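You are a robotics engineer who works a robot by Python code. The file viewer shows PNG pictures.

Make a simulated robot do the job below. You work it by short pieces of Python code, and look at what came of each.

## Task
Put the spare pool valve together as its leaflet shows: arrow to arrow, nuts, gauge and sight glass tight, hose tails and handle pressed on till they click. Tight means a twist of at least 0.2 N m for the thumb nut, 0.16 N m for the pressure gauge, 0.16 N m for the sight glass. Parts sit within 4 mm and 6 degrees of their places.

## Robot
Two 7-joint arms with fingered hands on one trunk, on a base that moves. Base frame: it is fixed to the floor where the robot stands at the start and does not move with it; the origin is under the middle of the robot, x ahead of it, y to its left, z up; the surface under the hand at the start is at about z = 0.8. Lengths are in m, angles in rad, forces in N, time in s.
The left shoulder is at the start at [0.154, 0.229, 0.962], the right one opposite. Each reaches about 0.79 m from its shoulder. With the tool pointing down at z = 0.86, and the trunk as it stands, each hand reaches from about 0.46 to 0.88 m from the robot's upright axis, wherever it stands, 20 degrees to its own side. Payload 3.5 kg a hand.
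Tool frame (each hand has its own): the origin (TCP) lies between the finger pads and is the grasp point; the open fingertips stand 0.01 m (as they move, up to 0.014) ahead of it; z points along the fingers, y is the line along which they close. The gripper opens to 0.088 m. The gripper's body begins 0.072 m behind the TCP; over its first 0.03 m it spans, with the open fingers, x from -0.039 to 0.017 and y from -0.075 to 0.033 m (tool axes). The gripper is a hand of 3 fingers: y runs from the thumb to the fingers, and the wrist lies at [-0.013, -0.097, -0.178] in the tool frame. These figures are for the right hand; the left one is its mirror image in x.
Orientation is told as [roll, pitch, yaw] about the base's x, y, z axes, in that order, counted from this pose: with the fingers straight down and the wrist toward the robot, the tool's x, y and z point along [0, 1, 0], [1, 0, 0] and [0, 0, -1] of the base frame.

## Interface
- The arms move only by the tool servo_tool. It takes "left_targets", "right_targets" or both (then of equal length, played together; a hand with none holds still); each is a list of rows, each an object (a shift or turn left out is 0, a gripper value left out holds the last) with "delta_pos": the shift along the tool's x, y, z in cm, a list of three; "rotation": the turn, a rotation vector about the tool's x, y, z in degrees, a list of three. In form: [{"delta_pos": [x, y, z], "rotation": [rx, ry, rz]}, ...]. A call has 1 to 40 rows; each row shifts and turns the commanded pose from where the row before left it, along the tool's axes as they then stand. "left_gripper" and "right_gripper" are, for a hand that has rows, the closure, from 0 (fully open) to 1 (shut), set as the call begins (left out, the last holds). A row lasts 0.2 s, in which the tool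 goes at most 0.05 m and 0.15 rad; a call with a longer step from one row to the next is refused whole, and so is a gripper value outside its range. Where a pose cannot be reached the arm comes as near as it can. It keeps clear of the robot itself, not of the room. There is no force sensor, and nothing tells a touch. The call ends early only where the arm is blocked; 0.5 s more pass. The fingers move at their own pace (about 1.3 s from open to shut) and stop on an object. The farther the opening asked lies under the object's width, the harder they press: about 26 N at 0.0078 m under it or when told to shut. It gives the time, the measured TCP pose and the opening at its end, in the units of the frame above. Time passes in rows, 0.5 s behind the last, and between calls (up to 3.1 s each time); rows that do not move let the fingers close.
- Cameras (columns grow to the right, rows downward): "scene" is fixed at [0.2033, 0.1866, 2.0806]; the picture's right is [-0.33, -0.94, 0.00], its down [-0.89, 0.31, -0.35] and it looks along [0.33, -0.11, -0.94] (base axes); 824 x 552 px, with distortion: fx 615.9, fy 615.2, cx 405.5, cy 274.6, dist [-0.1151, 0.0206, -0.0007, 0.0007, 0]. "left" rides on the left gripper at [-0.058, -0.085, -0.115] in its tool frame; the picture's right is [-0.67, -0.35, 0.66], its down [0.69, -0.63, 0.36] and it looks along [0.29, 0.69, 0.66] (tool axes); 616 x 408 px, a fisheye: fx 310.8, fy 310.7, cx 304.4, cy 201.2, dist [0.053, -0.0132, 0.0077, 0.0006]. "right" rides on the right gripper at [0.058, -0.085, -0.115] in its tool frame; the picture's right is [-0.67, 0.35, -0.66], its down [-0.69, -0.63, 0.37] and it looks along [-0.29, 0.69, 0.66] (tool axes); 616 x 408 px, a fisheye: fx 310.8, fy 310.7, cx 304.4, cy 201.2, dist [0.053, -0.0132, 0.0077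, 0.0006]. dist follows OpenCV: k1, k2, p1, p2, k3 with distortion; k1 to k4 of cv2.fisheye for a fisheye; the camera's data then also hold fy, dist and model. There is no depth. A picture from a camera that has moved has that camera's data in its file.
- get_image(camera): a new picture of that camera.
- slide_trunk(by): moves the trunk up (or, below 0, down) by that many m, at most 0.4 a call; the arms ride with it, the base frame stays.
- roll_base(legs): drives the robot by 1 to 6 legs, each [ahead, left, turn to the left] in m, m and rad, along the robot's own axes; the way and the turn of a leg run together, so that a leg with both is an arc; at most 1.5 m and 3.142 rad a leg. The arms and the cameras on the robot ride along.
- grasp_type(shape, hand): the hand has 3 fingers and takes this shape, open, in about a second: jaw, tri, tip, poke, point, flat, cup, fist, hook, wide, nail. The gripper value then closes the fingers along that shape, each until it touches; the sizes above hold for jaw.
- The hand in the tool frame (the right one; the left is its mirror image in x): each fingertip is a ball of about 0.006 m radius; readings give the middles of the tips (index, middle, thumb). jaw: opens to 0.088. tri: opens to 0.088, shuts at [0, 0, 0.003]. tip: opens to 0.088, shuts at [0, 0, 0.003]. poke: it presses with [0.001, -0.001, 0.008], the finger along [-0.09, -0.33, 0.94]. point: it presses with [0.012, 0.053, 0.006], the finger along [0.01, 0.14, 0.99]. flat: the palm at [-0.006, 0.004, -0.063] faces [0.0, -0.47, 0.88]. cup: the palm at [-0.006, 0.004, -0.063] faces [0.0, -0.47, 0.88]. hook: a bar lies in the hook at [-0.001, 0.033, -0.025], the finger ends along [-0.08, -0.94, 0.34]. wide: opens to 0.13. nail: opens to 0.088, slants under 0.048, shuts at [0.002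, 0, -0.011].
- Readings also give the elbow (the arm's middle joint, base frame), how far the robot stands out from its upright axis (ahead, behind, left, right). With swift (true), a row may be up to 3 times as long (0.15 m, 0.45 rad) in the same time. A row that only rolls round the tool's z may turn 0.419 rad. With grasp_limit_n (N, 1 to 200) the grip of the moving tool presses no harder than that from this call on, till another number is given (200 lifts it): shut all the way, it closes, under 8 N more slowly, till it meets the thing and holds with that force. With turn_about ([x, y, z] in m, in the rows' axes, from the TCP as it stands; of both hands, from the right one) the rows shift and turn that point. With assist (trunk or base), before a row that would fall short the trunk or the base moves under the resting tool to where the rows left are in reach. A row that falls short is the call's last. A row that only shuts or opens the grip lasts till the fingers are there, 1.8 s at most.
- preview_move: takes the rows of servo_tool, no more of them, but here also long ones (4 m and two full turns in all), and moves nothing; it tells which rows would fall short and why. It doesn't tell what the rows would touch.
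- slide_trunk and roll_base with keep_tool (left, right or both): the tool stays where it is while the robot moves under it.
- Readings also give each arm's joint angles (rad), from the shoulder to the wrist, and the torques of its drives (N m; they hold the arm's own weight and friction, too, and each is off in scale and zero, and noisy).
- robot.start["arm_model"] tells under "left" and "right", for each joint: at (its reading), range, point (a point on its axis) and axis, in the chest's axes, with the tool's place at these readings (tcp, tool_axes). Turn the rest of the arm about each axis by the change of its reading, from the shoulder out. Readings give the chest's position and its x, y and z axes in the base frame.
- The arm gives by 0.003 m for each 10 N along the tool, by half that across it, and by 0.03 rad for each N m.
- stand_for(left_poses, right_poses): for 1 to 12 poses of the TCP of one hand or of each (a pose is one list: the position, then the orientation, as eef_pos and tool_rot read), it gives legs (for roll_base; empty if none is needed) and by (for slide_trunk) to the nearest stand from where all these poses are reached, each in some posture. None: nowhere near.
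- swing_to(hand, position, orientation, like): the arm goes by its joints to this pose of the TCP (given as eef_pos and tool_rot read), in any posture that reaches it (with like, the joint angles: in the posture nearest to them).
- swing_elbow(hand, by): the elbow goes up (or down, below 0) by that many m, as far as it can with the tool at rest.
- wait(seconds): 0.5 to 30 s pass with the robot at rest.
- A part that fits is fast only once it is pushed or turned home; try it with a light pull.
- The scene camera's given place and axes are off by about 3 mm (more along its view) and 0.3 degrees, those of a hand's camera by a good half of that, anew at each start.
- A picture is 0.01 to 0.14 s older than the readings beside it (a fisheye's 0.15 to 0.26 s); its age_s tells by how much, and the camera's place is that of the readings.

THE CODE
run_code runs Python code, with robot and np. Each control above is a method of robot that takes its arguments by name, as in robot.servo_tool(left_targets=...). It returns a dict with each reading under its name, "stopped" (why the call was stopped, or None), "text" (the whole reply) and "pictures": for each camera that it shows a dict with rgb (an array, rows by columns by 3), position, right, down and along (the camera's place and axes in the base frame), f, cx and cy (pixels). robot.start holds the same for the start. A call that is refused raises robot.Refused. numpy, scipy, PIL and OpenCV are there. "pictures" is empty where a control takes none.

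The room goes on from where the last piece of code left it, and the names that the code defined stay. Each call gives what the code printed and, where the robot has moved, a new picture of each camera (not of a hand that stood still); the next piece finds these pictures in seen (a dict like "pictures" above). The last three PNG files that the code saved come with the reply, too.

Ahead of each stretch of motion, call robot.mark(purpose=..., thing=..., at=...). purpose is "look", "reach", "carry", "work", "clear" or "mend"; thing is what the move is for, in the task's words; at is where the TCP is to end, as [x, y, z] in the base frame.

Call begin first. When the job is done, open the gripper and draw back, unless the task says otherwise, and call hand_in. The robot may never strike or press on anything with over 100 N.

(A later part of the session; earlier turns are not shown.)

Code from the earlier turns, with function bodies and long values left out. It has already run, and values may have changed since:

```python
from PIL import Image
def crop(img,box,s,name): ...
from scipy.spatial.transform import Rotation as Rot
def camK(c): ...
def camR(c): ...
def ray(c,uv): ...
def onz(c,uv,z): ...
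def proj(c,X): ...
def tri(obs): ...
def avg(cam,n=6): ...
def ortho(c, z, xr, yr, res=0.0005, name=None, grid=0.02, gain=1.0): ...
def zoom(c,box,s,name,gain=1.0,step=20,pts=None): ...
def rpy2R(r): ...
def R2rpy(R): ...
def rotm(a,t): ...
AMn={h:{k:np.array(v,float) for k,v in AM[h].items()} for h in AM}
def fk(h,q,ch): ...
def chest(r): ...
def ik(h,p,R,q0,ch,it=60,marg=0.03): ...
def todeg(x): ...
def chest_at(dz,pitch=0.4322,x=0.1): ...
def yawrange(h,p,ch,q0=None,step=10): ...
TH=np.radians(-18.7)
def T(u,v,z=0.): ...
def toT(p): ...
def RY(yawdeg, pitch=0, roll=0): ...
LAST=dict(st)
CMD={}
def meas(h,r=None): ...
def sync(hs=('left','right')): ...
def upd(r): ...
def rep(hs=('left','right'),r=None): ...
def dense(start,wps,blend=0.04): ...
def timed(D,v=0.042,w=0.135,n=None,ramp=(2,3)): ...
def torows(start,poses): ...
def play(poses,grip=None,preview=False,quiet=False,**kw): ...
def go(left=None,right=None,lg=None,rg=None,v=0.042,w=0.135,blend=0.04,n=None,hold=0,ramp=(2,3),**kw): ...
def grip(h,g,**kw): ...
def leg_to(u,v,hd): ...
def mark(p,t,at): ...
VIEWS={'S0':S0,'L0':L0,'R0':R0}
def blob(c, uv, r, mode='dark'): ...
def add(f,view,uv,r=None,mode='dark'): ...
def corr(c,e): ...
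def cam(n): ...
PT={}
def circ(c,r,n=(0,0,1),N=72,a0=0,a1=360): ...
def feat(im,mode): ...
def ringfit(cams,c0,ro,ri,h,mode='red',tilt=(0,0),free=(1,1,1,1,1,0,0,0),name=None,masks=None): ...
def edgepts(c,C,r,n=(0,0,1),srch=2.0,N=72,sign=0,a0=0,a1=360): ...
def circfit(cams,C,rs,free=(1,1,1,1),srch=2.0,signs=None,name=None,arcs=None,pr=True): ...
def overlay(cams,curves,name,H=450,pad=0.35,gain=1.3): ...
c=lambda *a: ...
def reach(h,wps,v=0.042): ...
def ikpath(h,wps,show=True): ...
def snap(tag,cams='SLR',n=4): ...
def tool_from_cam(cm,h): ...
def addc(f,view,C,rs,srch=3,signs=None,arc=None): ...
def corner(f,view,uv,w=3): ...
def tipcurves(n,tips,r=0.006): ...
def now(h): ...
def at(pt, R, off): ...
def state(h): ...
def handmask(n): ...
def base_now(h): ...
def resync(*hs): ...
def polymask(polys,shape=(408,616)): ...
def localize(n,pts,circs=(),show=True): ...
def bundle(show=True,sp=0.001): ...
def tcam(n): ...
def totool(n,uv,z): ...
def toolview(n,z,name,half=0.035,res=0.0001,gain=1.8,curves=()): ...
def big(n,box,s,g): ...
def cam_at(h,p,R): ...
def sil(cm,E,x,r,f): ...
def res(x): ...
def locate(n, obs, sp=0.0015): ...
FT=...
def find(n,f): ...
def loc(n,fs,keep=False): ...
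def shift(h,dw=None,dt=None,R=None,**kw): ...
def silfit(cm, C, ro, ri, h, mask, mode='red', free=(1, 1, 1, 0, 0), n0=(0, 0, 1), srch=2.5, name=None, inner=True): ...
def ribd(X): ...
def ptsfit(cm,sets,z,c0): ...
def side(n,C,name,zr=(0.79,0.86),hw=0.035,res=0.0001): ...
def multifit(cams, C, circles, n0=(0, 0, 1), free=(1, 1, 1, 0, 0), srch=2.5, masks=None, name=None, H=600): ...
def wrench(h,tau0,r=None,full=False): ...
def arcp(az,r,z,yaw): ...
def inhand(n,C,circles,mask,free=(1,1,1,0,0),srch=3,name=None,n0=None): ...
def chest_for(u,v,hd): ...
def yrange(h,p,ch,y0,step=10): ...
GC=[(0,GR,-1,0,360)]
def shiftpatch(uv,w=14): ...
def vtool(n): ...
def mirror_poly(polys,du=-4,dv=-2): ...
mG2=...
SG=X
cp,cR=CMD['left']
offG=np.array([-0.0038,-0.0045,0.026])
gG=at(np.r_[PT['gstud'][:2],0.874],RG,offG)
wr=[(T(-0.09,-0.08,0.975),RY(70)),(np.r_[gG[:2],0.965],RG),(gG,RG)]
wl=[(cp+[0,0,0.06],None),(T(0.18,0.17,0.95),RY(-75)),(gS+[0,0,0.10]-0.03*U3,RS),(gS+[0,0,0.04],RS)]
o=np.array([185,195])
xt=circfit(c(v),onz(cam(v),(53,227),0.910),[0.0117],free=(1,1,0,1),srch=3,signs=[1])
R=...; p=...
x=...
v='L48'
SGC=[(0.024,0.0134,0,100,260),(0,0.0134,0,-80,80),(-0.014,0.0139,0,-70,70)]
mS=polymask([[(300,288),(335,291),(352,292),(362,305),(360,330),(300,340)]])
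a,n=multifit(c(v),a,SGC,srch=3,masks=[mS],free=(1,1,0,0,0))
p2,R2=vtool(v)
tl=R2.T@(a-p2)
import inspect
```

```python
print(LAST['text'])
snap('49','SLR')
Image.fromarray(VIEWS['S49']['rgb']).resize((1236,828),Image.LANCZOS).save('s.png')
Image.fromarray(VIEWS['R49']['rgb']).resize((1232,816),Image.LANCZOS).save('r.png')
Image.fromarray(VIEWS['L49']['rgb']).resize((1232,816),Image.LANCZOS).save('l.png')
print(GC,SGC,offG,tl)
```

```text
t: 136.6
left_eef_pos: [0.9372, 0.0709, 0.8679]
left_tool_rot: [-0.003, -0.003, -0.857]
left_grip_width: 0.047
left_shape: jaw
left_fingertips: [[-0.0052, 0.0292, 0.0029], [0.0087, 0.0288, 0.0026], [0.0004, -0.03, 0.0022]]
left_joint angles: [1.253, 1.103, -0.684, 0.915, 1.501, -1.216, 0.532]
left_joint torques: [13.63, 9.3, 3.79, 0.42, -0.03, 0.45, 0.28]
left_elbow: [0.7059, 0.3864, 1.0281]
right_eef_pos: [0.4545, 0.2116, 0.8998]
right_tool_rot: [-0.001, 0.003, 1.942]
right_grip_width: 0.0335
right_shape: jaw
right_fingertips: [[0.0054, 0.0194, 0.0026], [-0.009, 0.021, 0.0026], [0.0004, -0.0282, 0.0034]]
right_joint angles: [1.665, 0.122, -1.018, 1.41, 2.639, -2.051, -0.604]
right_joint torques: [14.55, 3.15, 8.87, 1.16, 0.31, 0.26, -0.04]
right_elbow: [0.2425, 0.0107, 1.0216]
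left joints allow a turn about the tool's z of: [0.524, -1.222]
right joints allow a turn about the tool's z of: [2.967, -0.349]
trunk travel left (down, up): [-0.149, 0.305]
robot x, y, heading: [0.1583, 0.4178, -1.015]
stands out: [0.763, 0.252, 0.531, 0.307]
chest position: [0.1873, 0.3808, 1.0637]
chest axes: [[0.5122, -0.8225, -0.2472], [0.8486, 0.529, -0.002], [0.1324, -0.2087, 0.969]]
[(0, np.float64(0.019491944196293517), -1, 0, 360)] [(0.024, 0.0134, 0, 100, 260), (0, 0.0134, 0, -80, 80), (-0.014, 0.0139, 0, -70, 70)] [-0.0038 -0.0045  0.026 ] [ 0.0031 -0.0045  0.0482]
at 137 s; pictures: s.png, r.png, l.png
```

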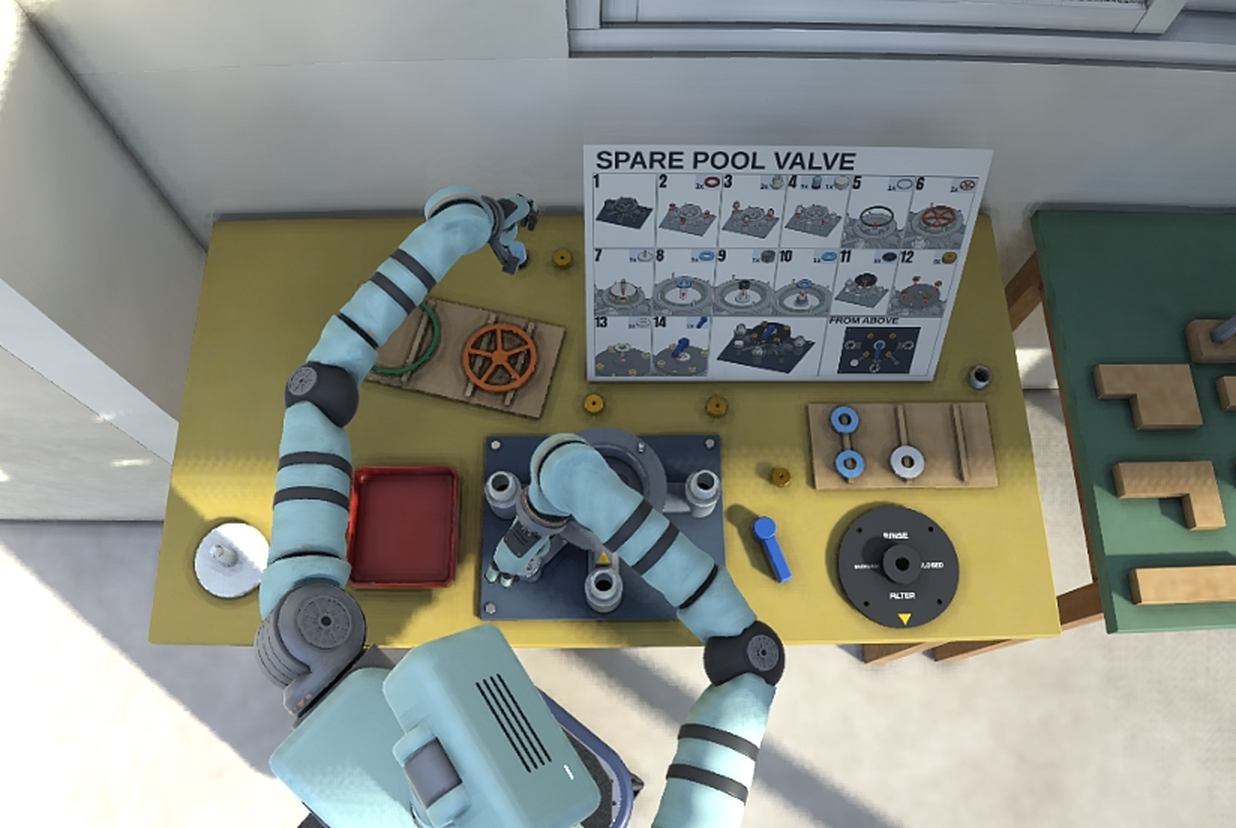

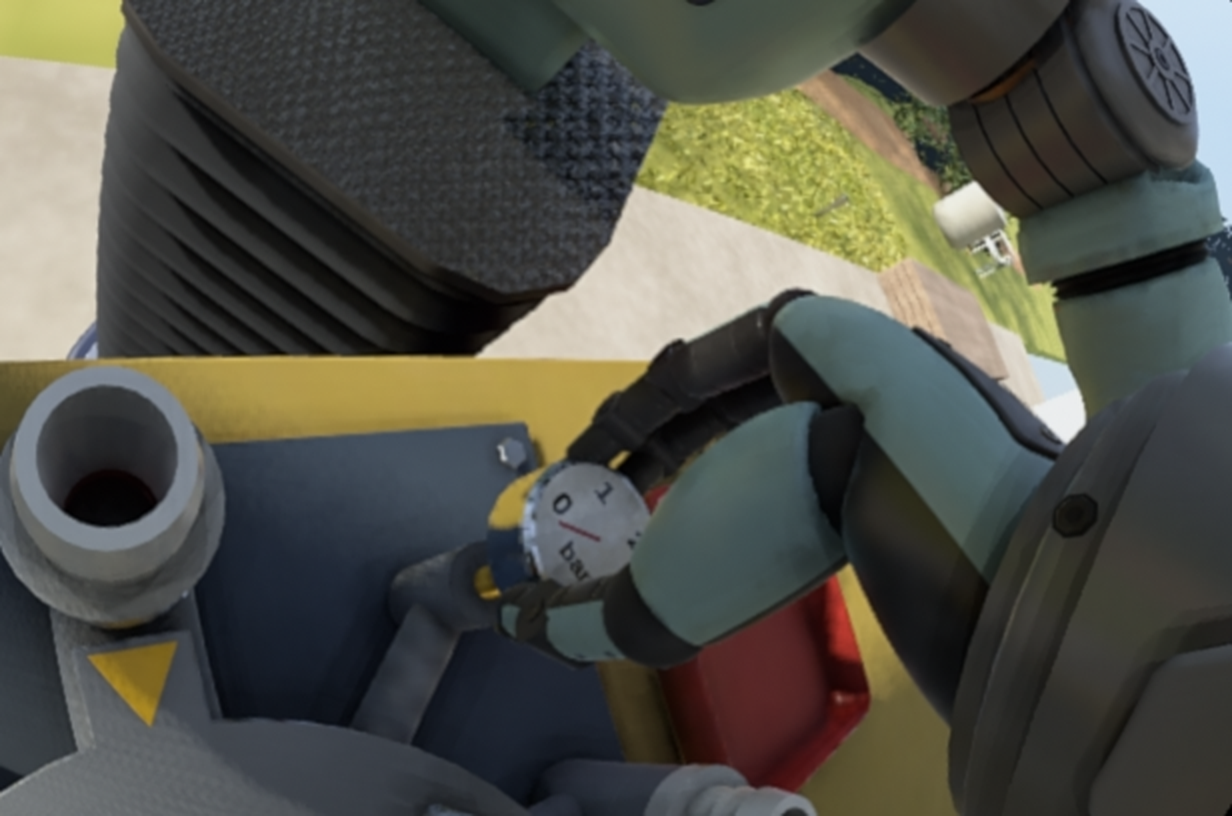

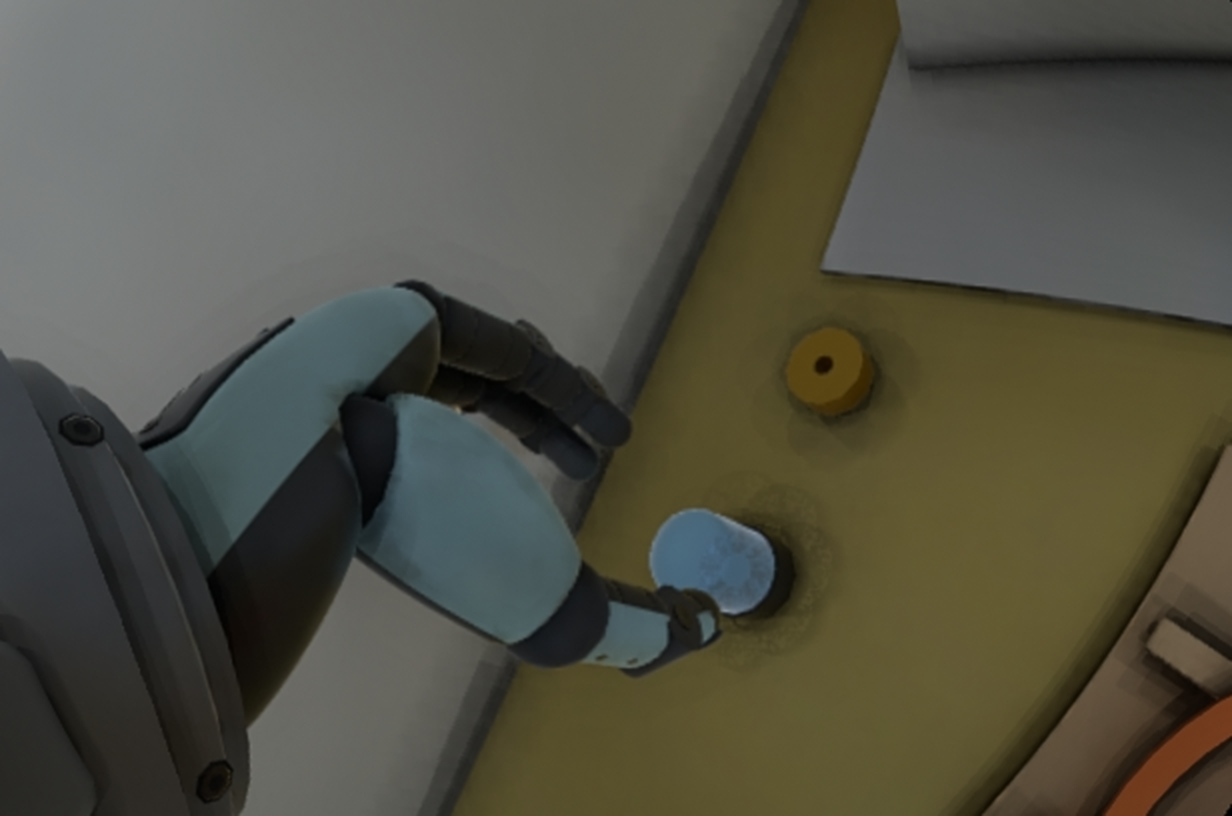

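```python
mark('carry','pressure gauge',PT['gstud']+[0,0,0.024])
resync('right');p0,R0=CMD['right'];print(p0)
tauG=np.array(LAST['right_joint torques'])
go(right=[(p0+[0.0015,-0.0044,-0.002],None),(p0+[0.0015,-0.0044,-0.0045],None)],v=0.004,blend=0.001)
print(wrench('right',tauG))
snap('50','R')
zoom(cam('R50'),(170,200,370,340),6,'z.png',1.4,pts=proj(cam('R50'),np.array([PT['gstud'],PT['gbase']])))
```

```text
[0.4547 0.2118 0.8996]
t 137.8 stopped None
right p [0.4545 0.2074 0.8942] T [-0.1106  0.096 ] rpyT [ -0.1   0.1 130. ] dev mm [-1.7  0.  -0.9] deg [0.08 0.04 0.04] w 0.0335
   q [ 1.656  0.126 -1.021  1.401  2.635 -2.058 -0.618] elb [0.2416, 0.0092, 1.0191] tau [14.39, 3.19, 8.81, 1.23, 0.32, 0.28, -0.04]
[-0.08  0.16 -0.18  0.   -0.   -0.  ]
at 138 s; pictures: scene, right, z.png
```

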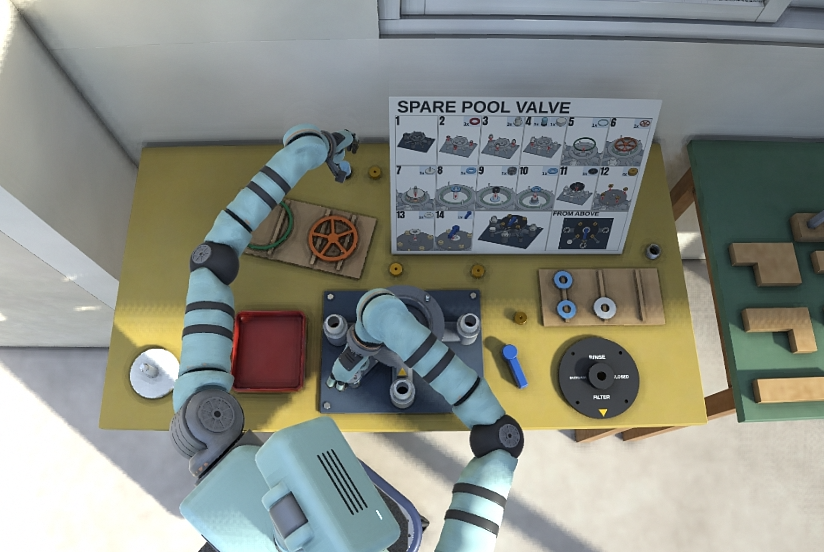

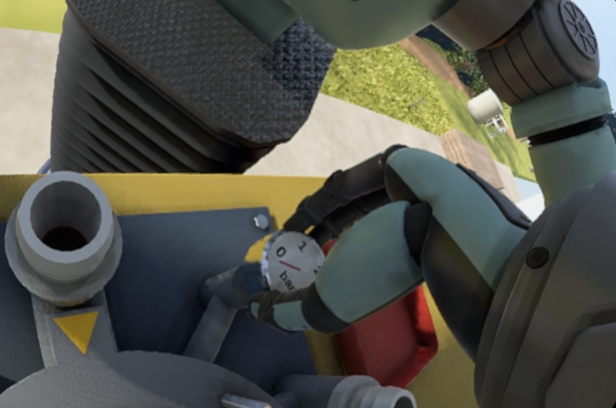

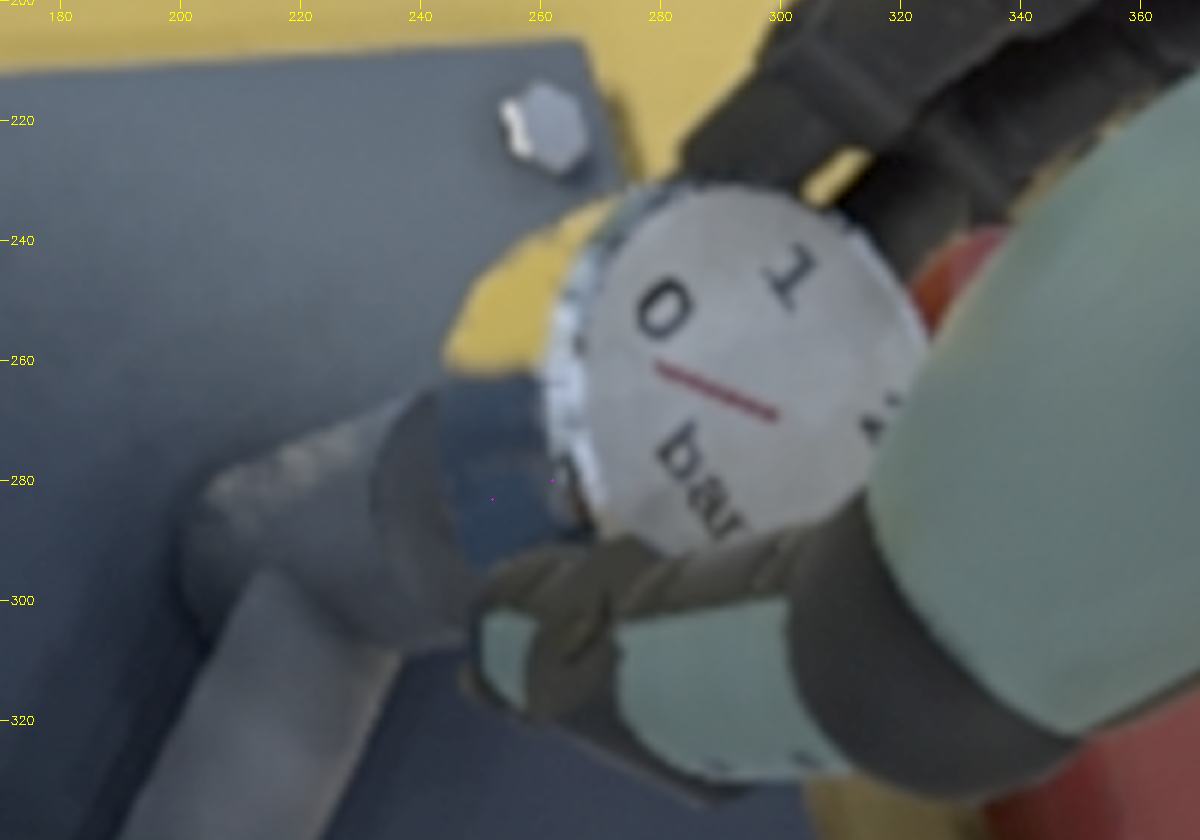

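```python
p,R=loc('R50',['tailF','arrow','boltNL'])
a,nn=inhand('R50',[-0.0038,-0.0045,-0.006],GC,mG2,name='o.png')
print('socket-stud',(p+R@(a+[0,0,0.032])-PT['gstud'])*1e3)
cm=cam('R50')
overlay([cm],[circ(PT['gbase'],0.014,np.array([0,0,1.]),48),circ(p+R@a,0.0195,np.array([0,0,1.]),48)],'o2.png',700,0.2,1.4)
```

```text
R50 corr [ 1.  -0.4  1.2] [-0.11  0.09 -0.02] {'tailF': 0.4, 'arrow': 0.5, 'boltNL': 0.5}
  tool [0.4552 0.2093 0.8954] [-0.1105  0.098 ]
fit [0.4599 0.1985 0.9101] [-0.004  0.002  1.   ] med 0.34 23
  in hand [-0.0005 -0.0118 -0.0146] [ 0. -0. -1.]
socket-stud [-0.1505 -8.4298 12.0991]
at 138 s; pictures: o.png, o2.png
```

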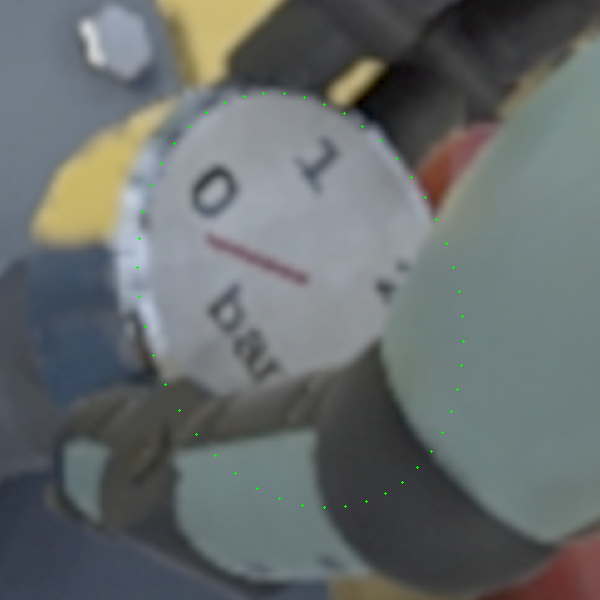

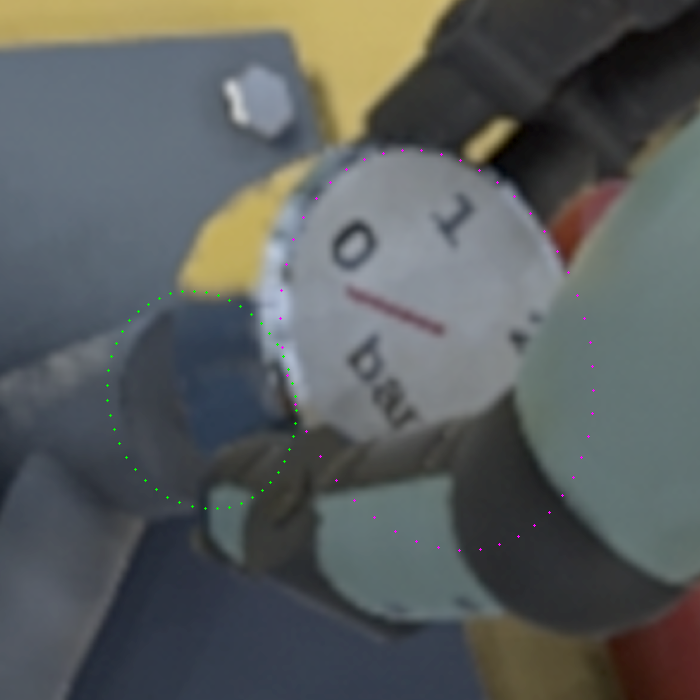

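```python
print('socket-stud',(p+R@offG-PT['gstud'])*1e3)
Image.fromarray(np.hstack([big('R48',(230,210,350,320),5,1.2),big('R50',(230,210,350,320),5,1.2)])).save('z.png')
overlay([cm],[circ(PT['gbase'],0.012,np.array([0,0,1.]),48),circ(p+R@np.array([-0.0038,-0.0045,-0.006]),0.0195,np.array([0,0,1.]),48),circ(p+R@np.array([-0.0038,-0.0045,0.014]),0.022,np.array([0,0,1.]),48),circ(p+R@offG,0.01,np.array([0,0,1.]),48)],'o2.png',700,0.2,1.4)
```

```text
socket-stud [ 0.3186 -0.4742  3.4364]
at 138 s; pictures: z.png, o2.png
```

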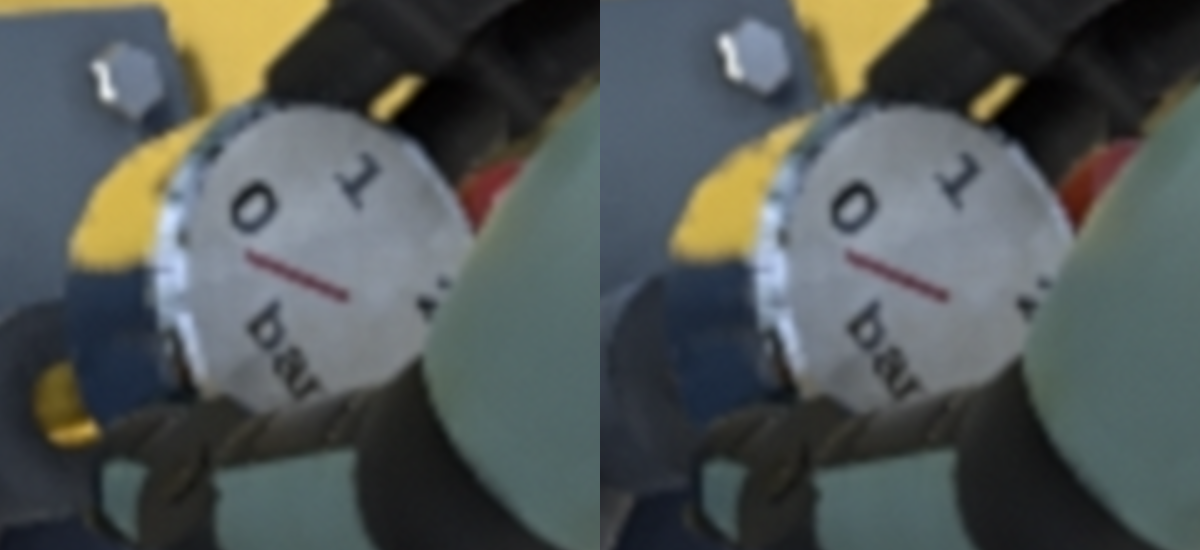

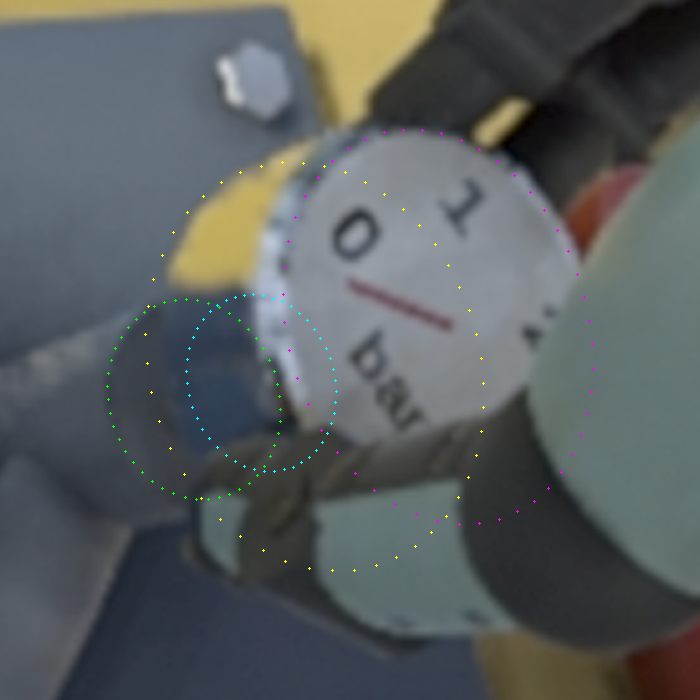

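```python
mark('work','pressure gauge',PT['gstud']+[0,0,0.022])
tauG=np.array(LAST['right_joint torques'])
p0,R0=CMD['right']
go(right=[(p0+[-0.0006,0.0004,-0.0065],None)],v=0.003)
print(wrench('right',tauG))
snap('51','R');p,R=loc('R51',['tailF','arrow','boltNL']);print('socket-stud',(p+R@offG-PT['gstud'])*1e3)
Image.fromarray(np.hstack([big('R50',(200,200,350,320),5,1.2),big('R51',(200,200,350,320),5,1.2)])).save('z.png')
```

```text
t 139.1 stopped None
right p [0.4556 0.2068 0.8893] T [-0.1094  0.0958] rpyT [ -0.1   0.1 130. ] dev mm [-0.  -1.   0.7] deg [0.08 0.04 0.04] w 0.0335
   q [ 1.646  0.12  -1.025  1.393  2.623 -2.056 -0.628] elb [0.2418, 0.0098, 1.0145] tau [14.69, 2.82, 8.47, 0.72, 0.03, 0.0, -0.05]
[ 0.39 -0.9  -1.4  -0.01  0.01  0.  ]
R51 corr [-0.7 -0.8  1. ] [-0.1   0.05 -0.03] {'tailF': 0.5, 'arrow': 0.9, 'boltNL': 0.5}
  tool [0.4551 0.2087 0.8892] [-0.1105  0.0974]
socket-stud [ 0.168  -0.9976 -2.7483]
at 139 s; pictures: scene, right, z.png
```

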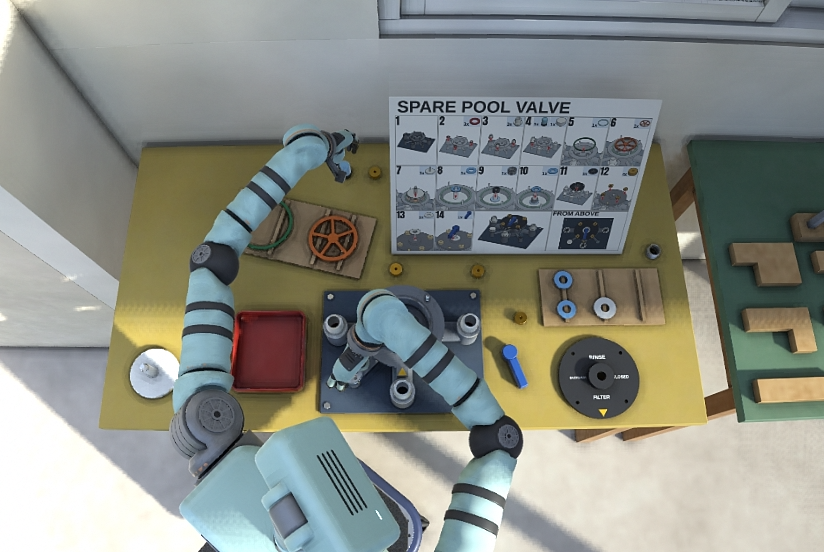

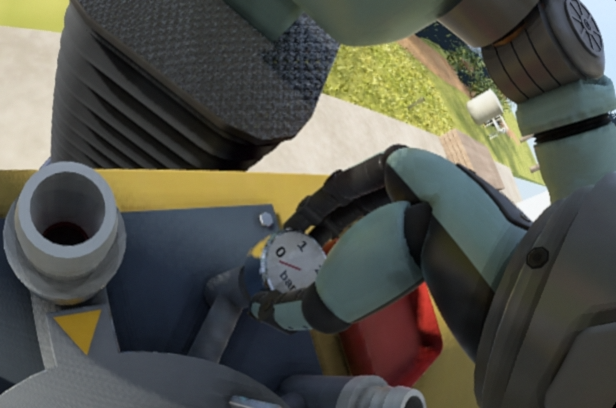

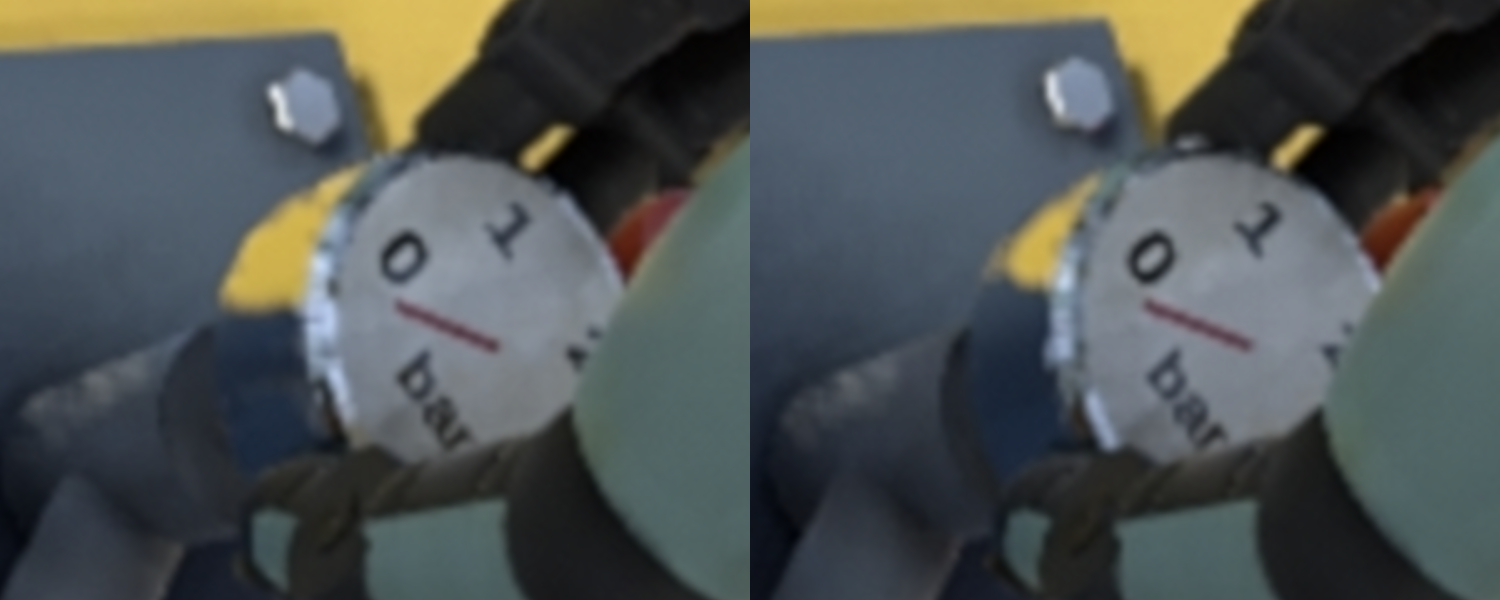

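```python
p0,R0=CMD['right']
go(right=[(p0+[0,0.0003,-0.002],None)],v=0.003)
print(wrench('right',tauG))
snap('52','R');p,R=loc('R52',['tailF','arrow','boltNL']);print('socket-stud',(p+R@offG-PT['gstud'])*1e3)
Image.fromarray(np.hstack([big('R51',(200,200,350,320),5,1.2),big('R52',(200,200,350,320),5,1.2)])).save('z.png')
```

```text
t 139.9 stopped None
right p [0.4556 0.207  0.8871] T [-0.1094  0.096 ] rpyT [ -0.1   0.1 130. ] dev mm [-0.  -1.1  0.5] deg [0.08 0.04 0.04] w 0.0335
   q [ 1.641  0.119 -1.026  1.395  2.616 -2.054 -0.63 ] elb [0.2419, 0.0098, 1.0132] tau [14.18, 2.7, 8.56, 0.93, 0.16, 0.07, -0.02]
[-0.28 -0.41 -1.42 -0.01  0.01 -0.01]
R52 corr [-0.2 -1.7  0.7] [-0.12  0.07 -0.  ] {'tailF': 0.3, 'arrow': 0.4, 'boltNL': 0.7}
  tool [0.4549 0.2096 0.8869] [-0.1109  0.0982]
socket-stud [ 0.0428 -0.1365 -5.0453]
at 140 s; pictures: scene, z.png
```

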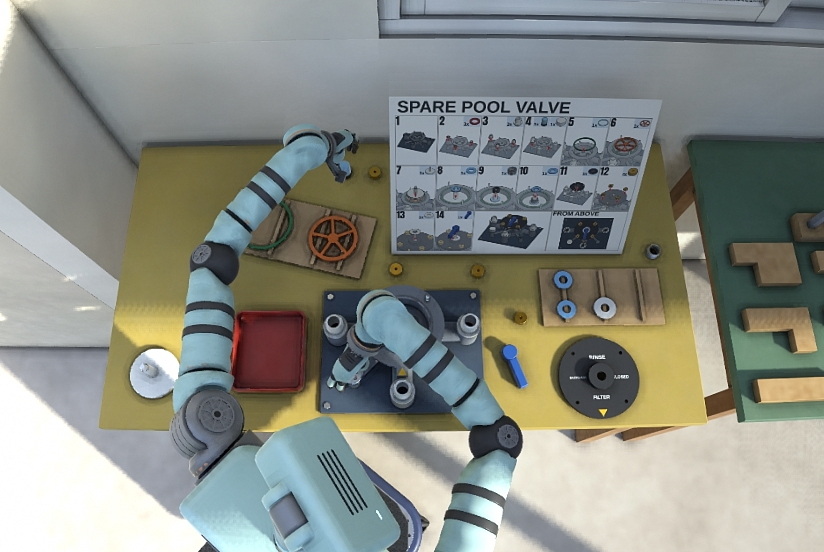

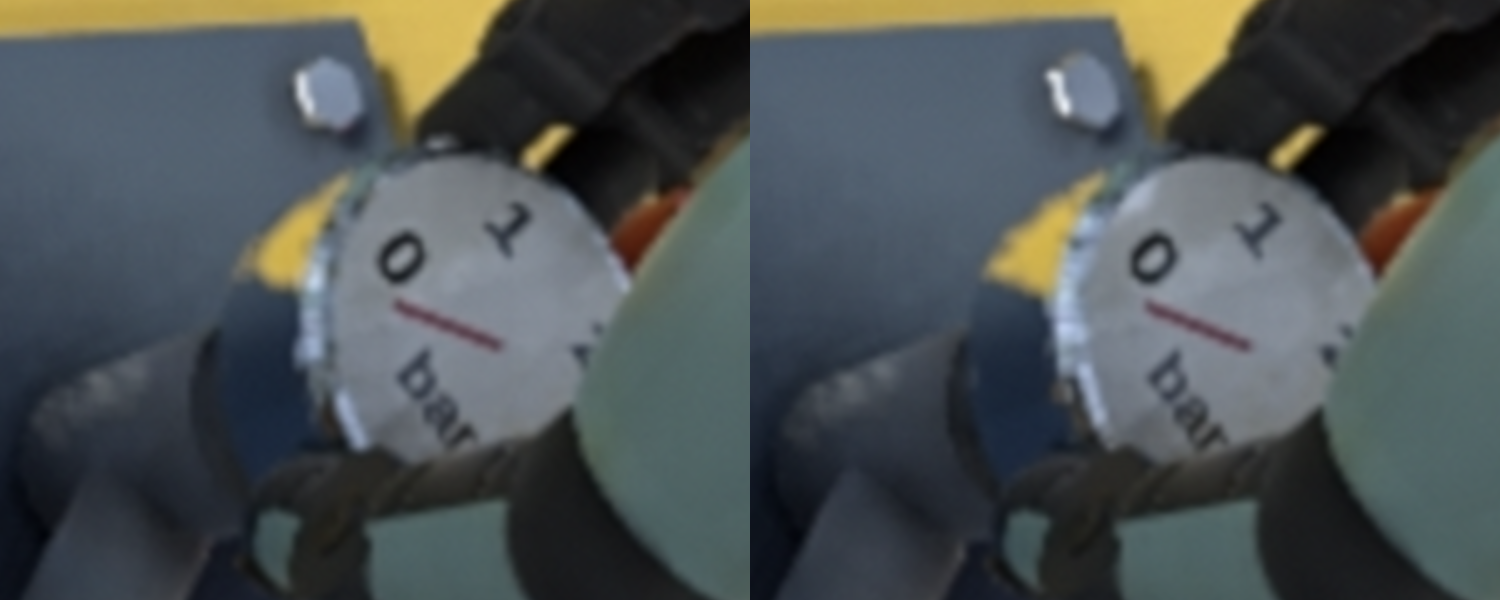

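```python
p0,R0=CMD['right']
go(right=[(p0+[0,0,-0.003],None)],v=0.003)
print(wrench('right',tauG))
snap('53','R');p,R=loc('R53',['tailF','arrow','boltNL']);print('socket-stud',(p+R@offG-PT['gstud'])*1e3)
Image.fromarray(np.hstack([big('R52',(200,200,350,320),5,1.2),big('R53',(200,200,350,320),5,1.2)])).save('z.png')
```

```text
t 140.8 stopped None
right p [0.4551 0.2074 0.8852] T [-0.1101  0.0962] rpyT [ -0.1   0.1 130. ] dev mm [-0.5 -0.7  1.6] deg [0.08 0.04 0.04] w 0.033
   q [ 1.635  0.119 -1.028  1.398  2.611 -2.053 -0.632] elb [0.2424, 0.0103, 1.0113] tau [12.98, 3.66, 6.31, 1.1, -0.2, -0.33, 0.0]
[-2.21 -0.87 -6.34 -0.01  0.   -0.01]
R53 corr [-0.2 -0.2  1.7] [-0.08  0.11 -0.02] {'tailF': 0.4, 'arrow': 1.0, 'boltNL': 0.5}
  tool [0.4555 0.2099 0.8847] [-0.1105  0.0987]
socket-stud [ 0.6023  0.24   -7.2448]
at 141 s; pictures: scene, z.png
```

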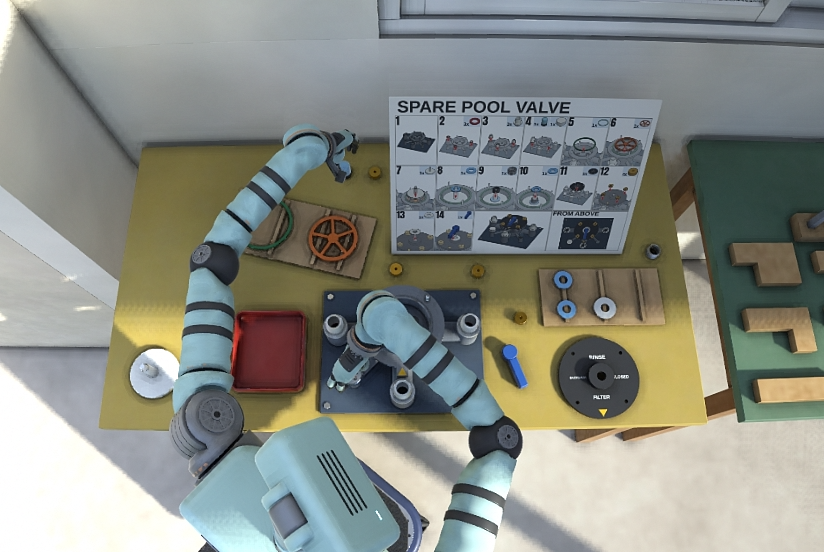

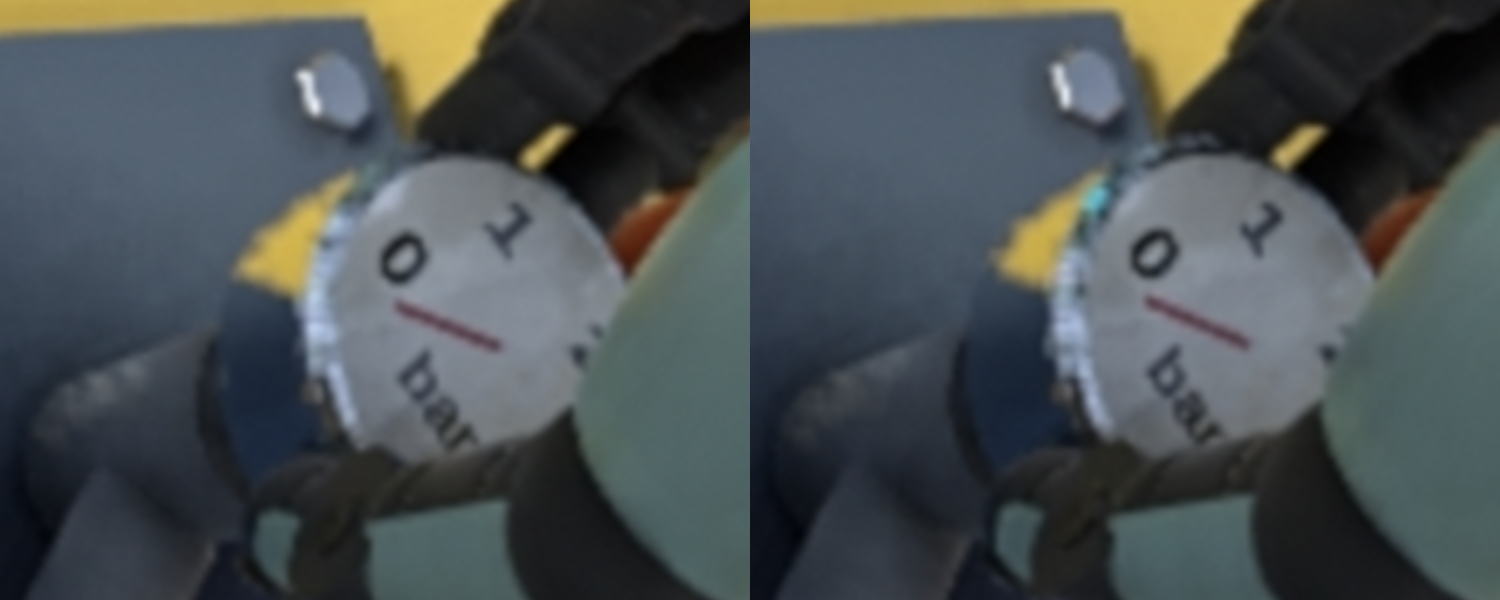

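```python
def yawof(R): return np.degrees(R2rpy(R)[2]-TH)
def spin(h,off,dyaw,dz=0.,w=0.14,ramp=(1,2)):
    # poses turning about the vertical axis through tool point off
    p0,R0=CMD[h];c0=p0+R0@np.array(off);C=abs(np.radians(dyaw))/w
    def prof(n):
        i=np.arange(n);return np.minimum(1,np.minimum((i+1)/(ramp[0]+1),(n-i)/(ramp[1]+1)))
    m=1
    while prof(m).sum()<C-1e-6:m+=1
    s=np.cumsum(prof(m));s/=s[-1];out=[]
    for f in s:
        R=Rot.from_rotvec([0,0,np.radians(dyaw)*f]).as_matrix()@R0;out.append((c0+[0,0,dz*f]-R@np.array(off),R))
    return out
ps=spin('right',offG,-195,-0.001)
play({'right':ps},preview=True)
q=np.array(LAST['right_joint angles']);ch=chest(LAST)
for i,(p,R) in enumerate(ps):
    q,e=ik('right',p,R,q,ch,30)
    if i%3==0:print(round(yawof(R)),q.round(2),'%.4f'%e,toT(fk('right',q,ch)[2][3]).round(2))
print(AMn['right']['range'])
```

```text
26 rows: right hand would fall short: row 24, 25 (row 24: the arm would meet the robot's body; short by 0.002 m and 0.14 rad; another posture of the arm reaches the last pose; with assist the robot looks for a place from which the rows are in reach)
right fingertips at the last pose, as now bent (base frame): [[0.472, 0.182, 0.88], [0.458, 0.178, 0.879], [0.463, 0.228, 0.881]]
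126 [ 1.61  0.13 -1.02  1.41  2.56 -2.01 -0.61] 0.0002 [-0.25 -0.16  1.  ]
102 [ 1.53  0.23 -1.    1.61  2.28 -1.72 -0.33] 0.0000 [-0.27 -0.19  0.99]
78 [ 1.5   0.31 -1.02  1.79  1.98 -1.5   0.06] 0.0000 [-0.29 -0.21  0.99]
54 [ 1.53  0.37 -1.08  1.95  1.66 -1.4   0.6 ] 0.0000 [-0.29 -0.22  1.  ]
30 [ 1.6   0.37 -1.16  2.05  1.44 -1.51  1.23] 0.0000 [-0.29 -0.22  1.02]
7 [ 1.72  0.31 -1.26  2.07  1.42 -1.76  1.86] 0.0000 [-0.27 -0.2   1.05]
-17 [ 1.89  0.23 -1.35  2.02  1.61 -2.    2.46] 0.0000 [-0.25 -0.17  1.09]
-41 [ 2.08  0.14 -1.45  1.89  1.89 -2.09  2.94] 0.0000 [-0.23 -0.12  1.13]
-62 [ 2.59  0.03 -1.78  1.73  2.2  -1.56  2.97] 0.0000 [-0.26 -0.02  1.24]
[[-1.1519  2.9671]
 [-0.4014  2.5656]
 [-2.5656  2.5656]
 [ 0.0349  2.5133]
 [-2.8623  2.8623]
 [-2.8623  2.8623]
 [-3.002   3.002 ]]
at 141 s; pictures: scene
```

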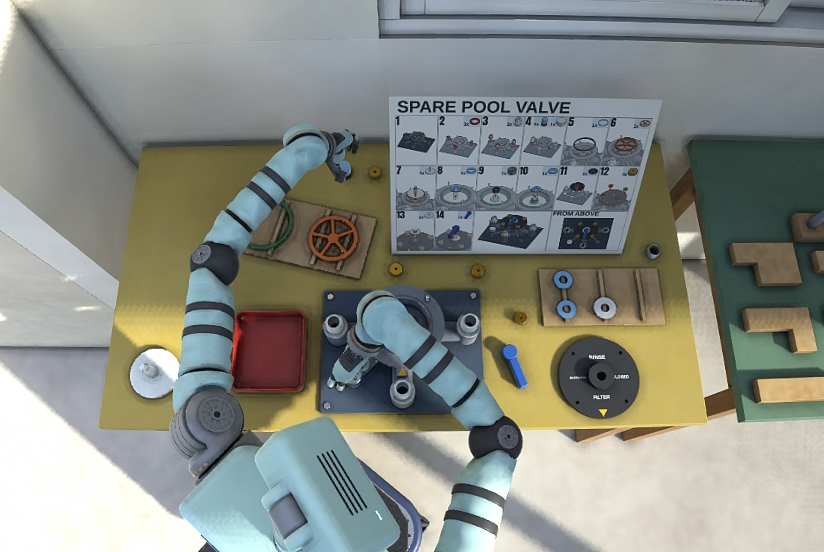

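```python
mark('work','pressure gauge',PT['gstud']+[0,0,0.018])
ps=spin('right',offG,-165,-0.0007)
play({'right':ps})
snap('54','SR');p,R=vtool('R54');print(p,p+R@offG-PT['gstud'])
Image.fromarray(np.hstack([big('R53',(200,200,350,320),5,1.2),big('R54',(200,200,350,320),5,1.2)])).save('z.png')
```

```text
t 145.7 stopped None
right p [0.4673 0.2056 0.8839] T [-0.0979  0.0984] rpyT [  0.2   0.6 -34.7] dev mm [0.7 1.9 1. ] deg [0.52 0.02 0.37] w 0.0342
   q [ 2.049  0.157 -1.417  1.929  1.831 -2.082  2.838] elb [0.2586, 0.0286, 1.1275] tau [10.46, 5.72, 4.89, -0.69, 0.24, -0.77, -0.23]
[0.4681 0.2034 0.8849] [ 0.0021 -0.0018 -0.007 ]
at 146 s; pictures: scene, right, z.png
```

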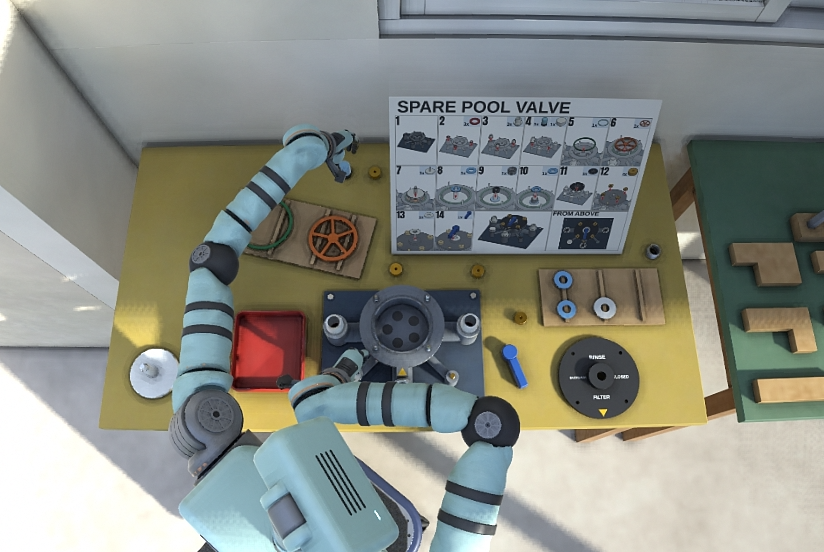

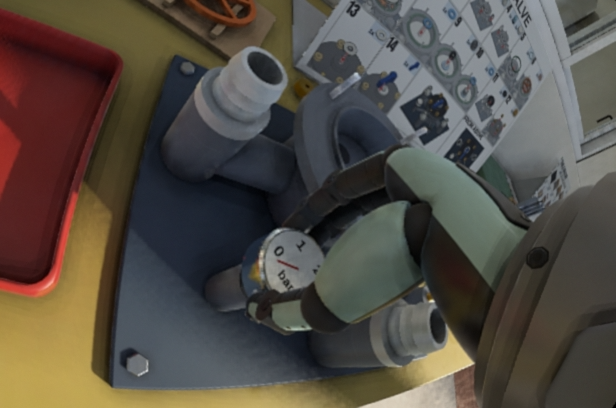

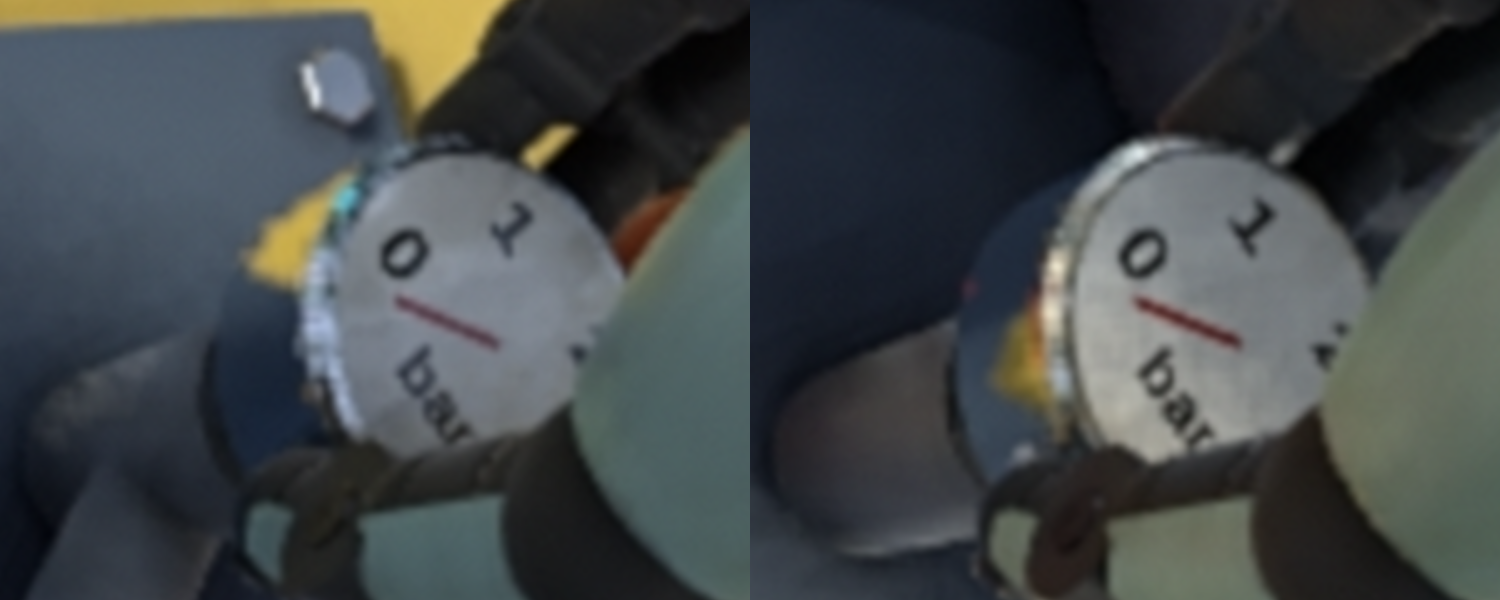

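```python
p,R=loc('R54',['tailL','boltFL','boltNL']);print('socket-stud',(p+R@offG-PT['gstud'])*1e3)
tau1=np.array(LAST['right_joint torques'])
grip('right',0.33)
print('released wrench',-wrench('right',tau1,full=True))
snap('55','R');p,R=loc('R55',['tailL','boltFL','boltNL']);print('stud in tool',R.T@(PT['gstud']-p))
Image.fromarray(np.hstack([big('R54',(200,200,350,340),5,1.3),big('R55',(200,200,350,340),5,1.3)])).save('z.png')
```

```text
R54 corr [ 0.5  3.7 -0.2] [-0.12  0.12 -0.19] {'tailL': 7.6, 'boltFL': 16.3, 'boltNL': 0.3}
  tool [0.464  0.2033 0.8842] [-0.1003  0.0952]
socket-stud [-2.1525 -1.9299 -7.704 ]
t 147.1 stopped None
right p [0.4662 0.2037 0.8831] T [-0.0984  0.0962] rpyT [  0.1   0.6 -34.6] dev mm [-0.4 -0.   0.2] deg [0.37 0.12 0.43] w 0.0583
   q [ 2.047  0.157 -1.422  1.93   1.831 -2.082  2.838] elb [0.2569, 0.0268, 1.1263] tau [11.62, 4.4, 8.71, -0.52, -0.39, -0.27, -0.05]
tips [[0.0046, 0.0351, 0.0029], [-0.0088, 0.0348, 0.0028], [-0.0005, -0.0373, 0.0027]]
released wrench [-2.82 -6.05 -5.8  -0.05 -0.02 -0.01]
R55 corr [0.3 0.7 0.8] [-0.17 -0.04  0.13] {'tailL': 0.6, 'boltFL': 1.3, 'boltNL': 0.4}
  tool [0.4658 0.2028 0.882 ] [-0.0984  0.0953]
stud in tool [-0.0022 -0.0064  0.0161]
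at 147 s; pictures: scene, right, z.png
```

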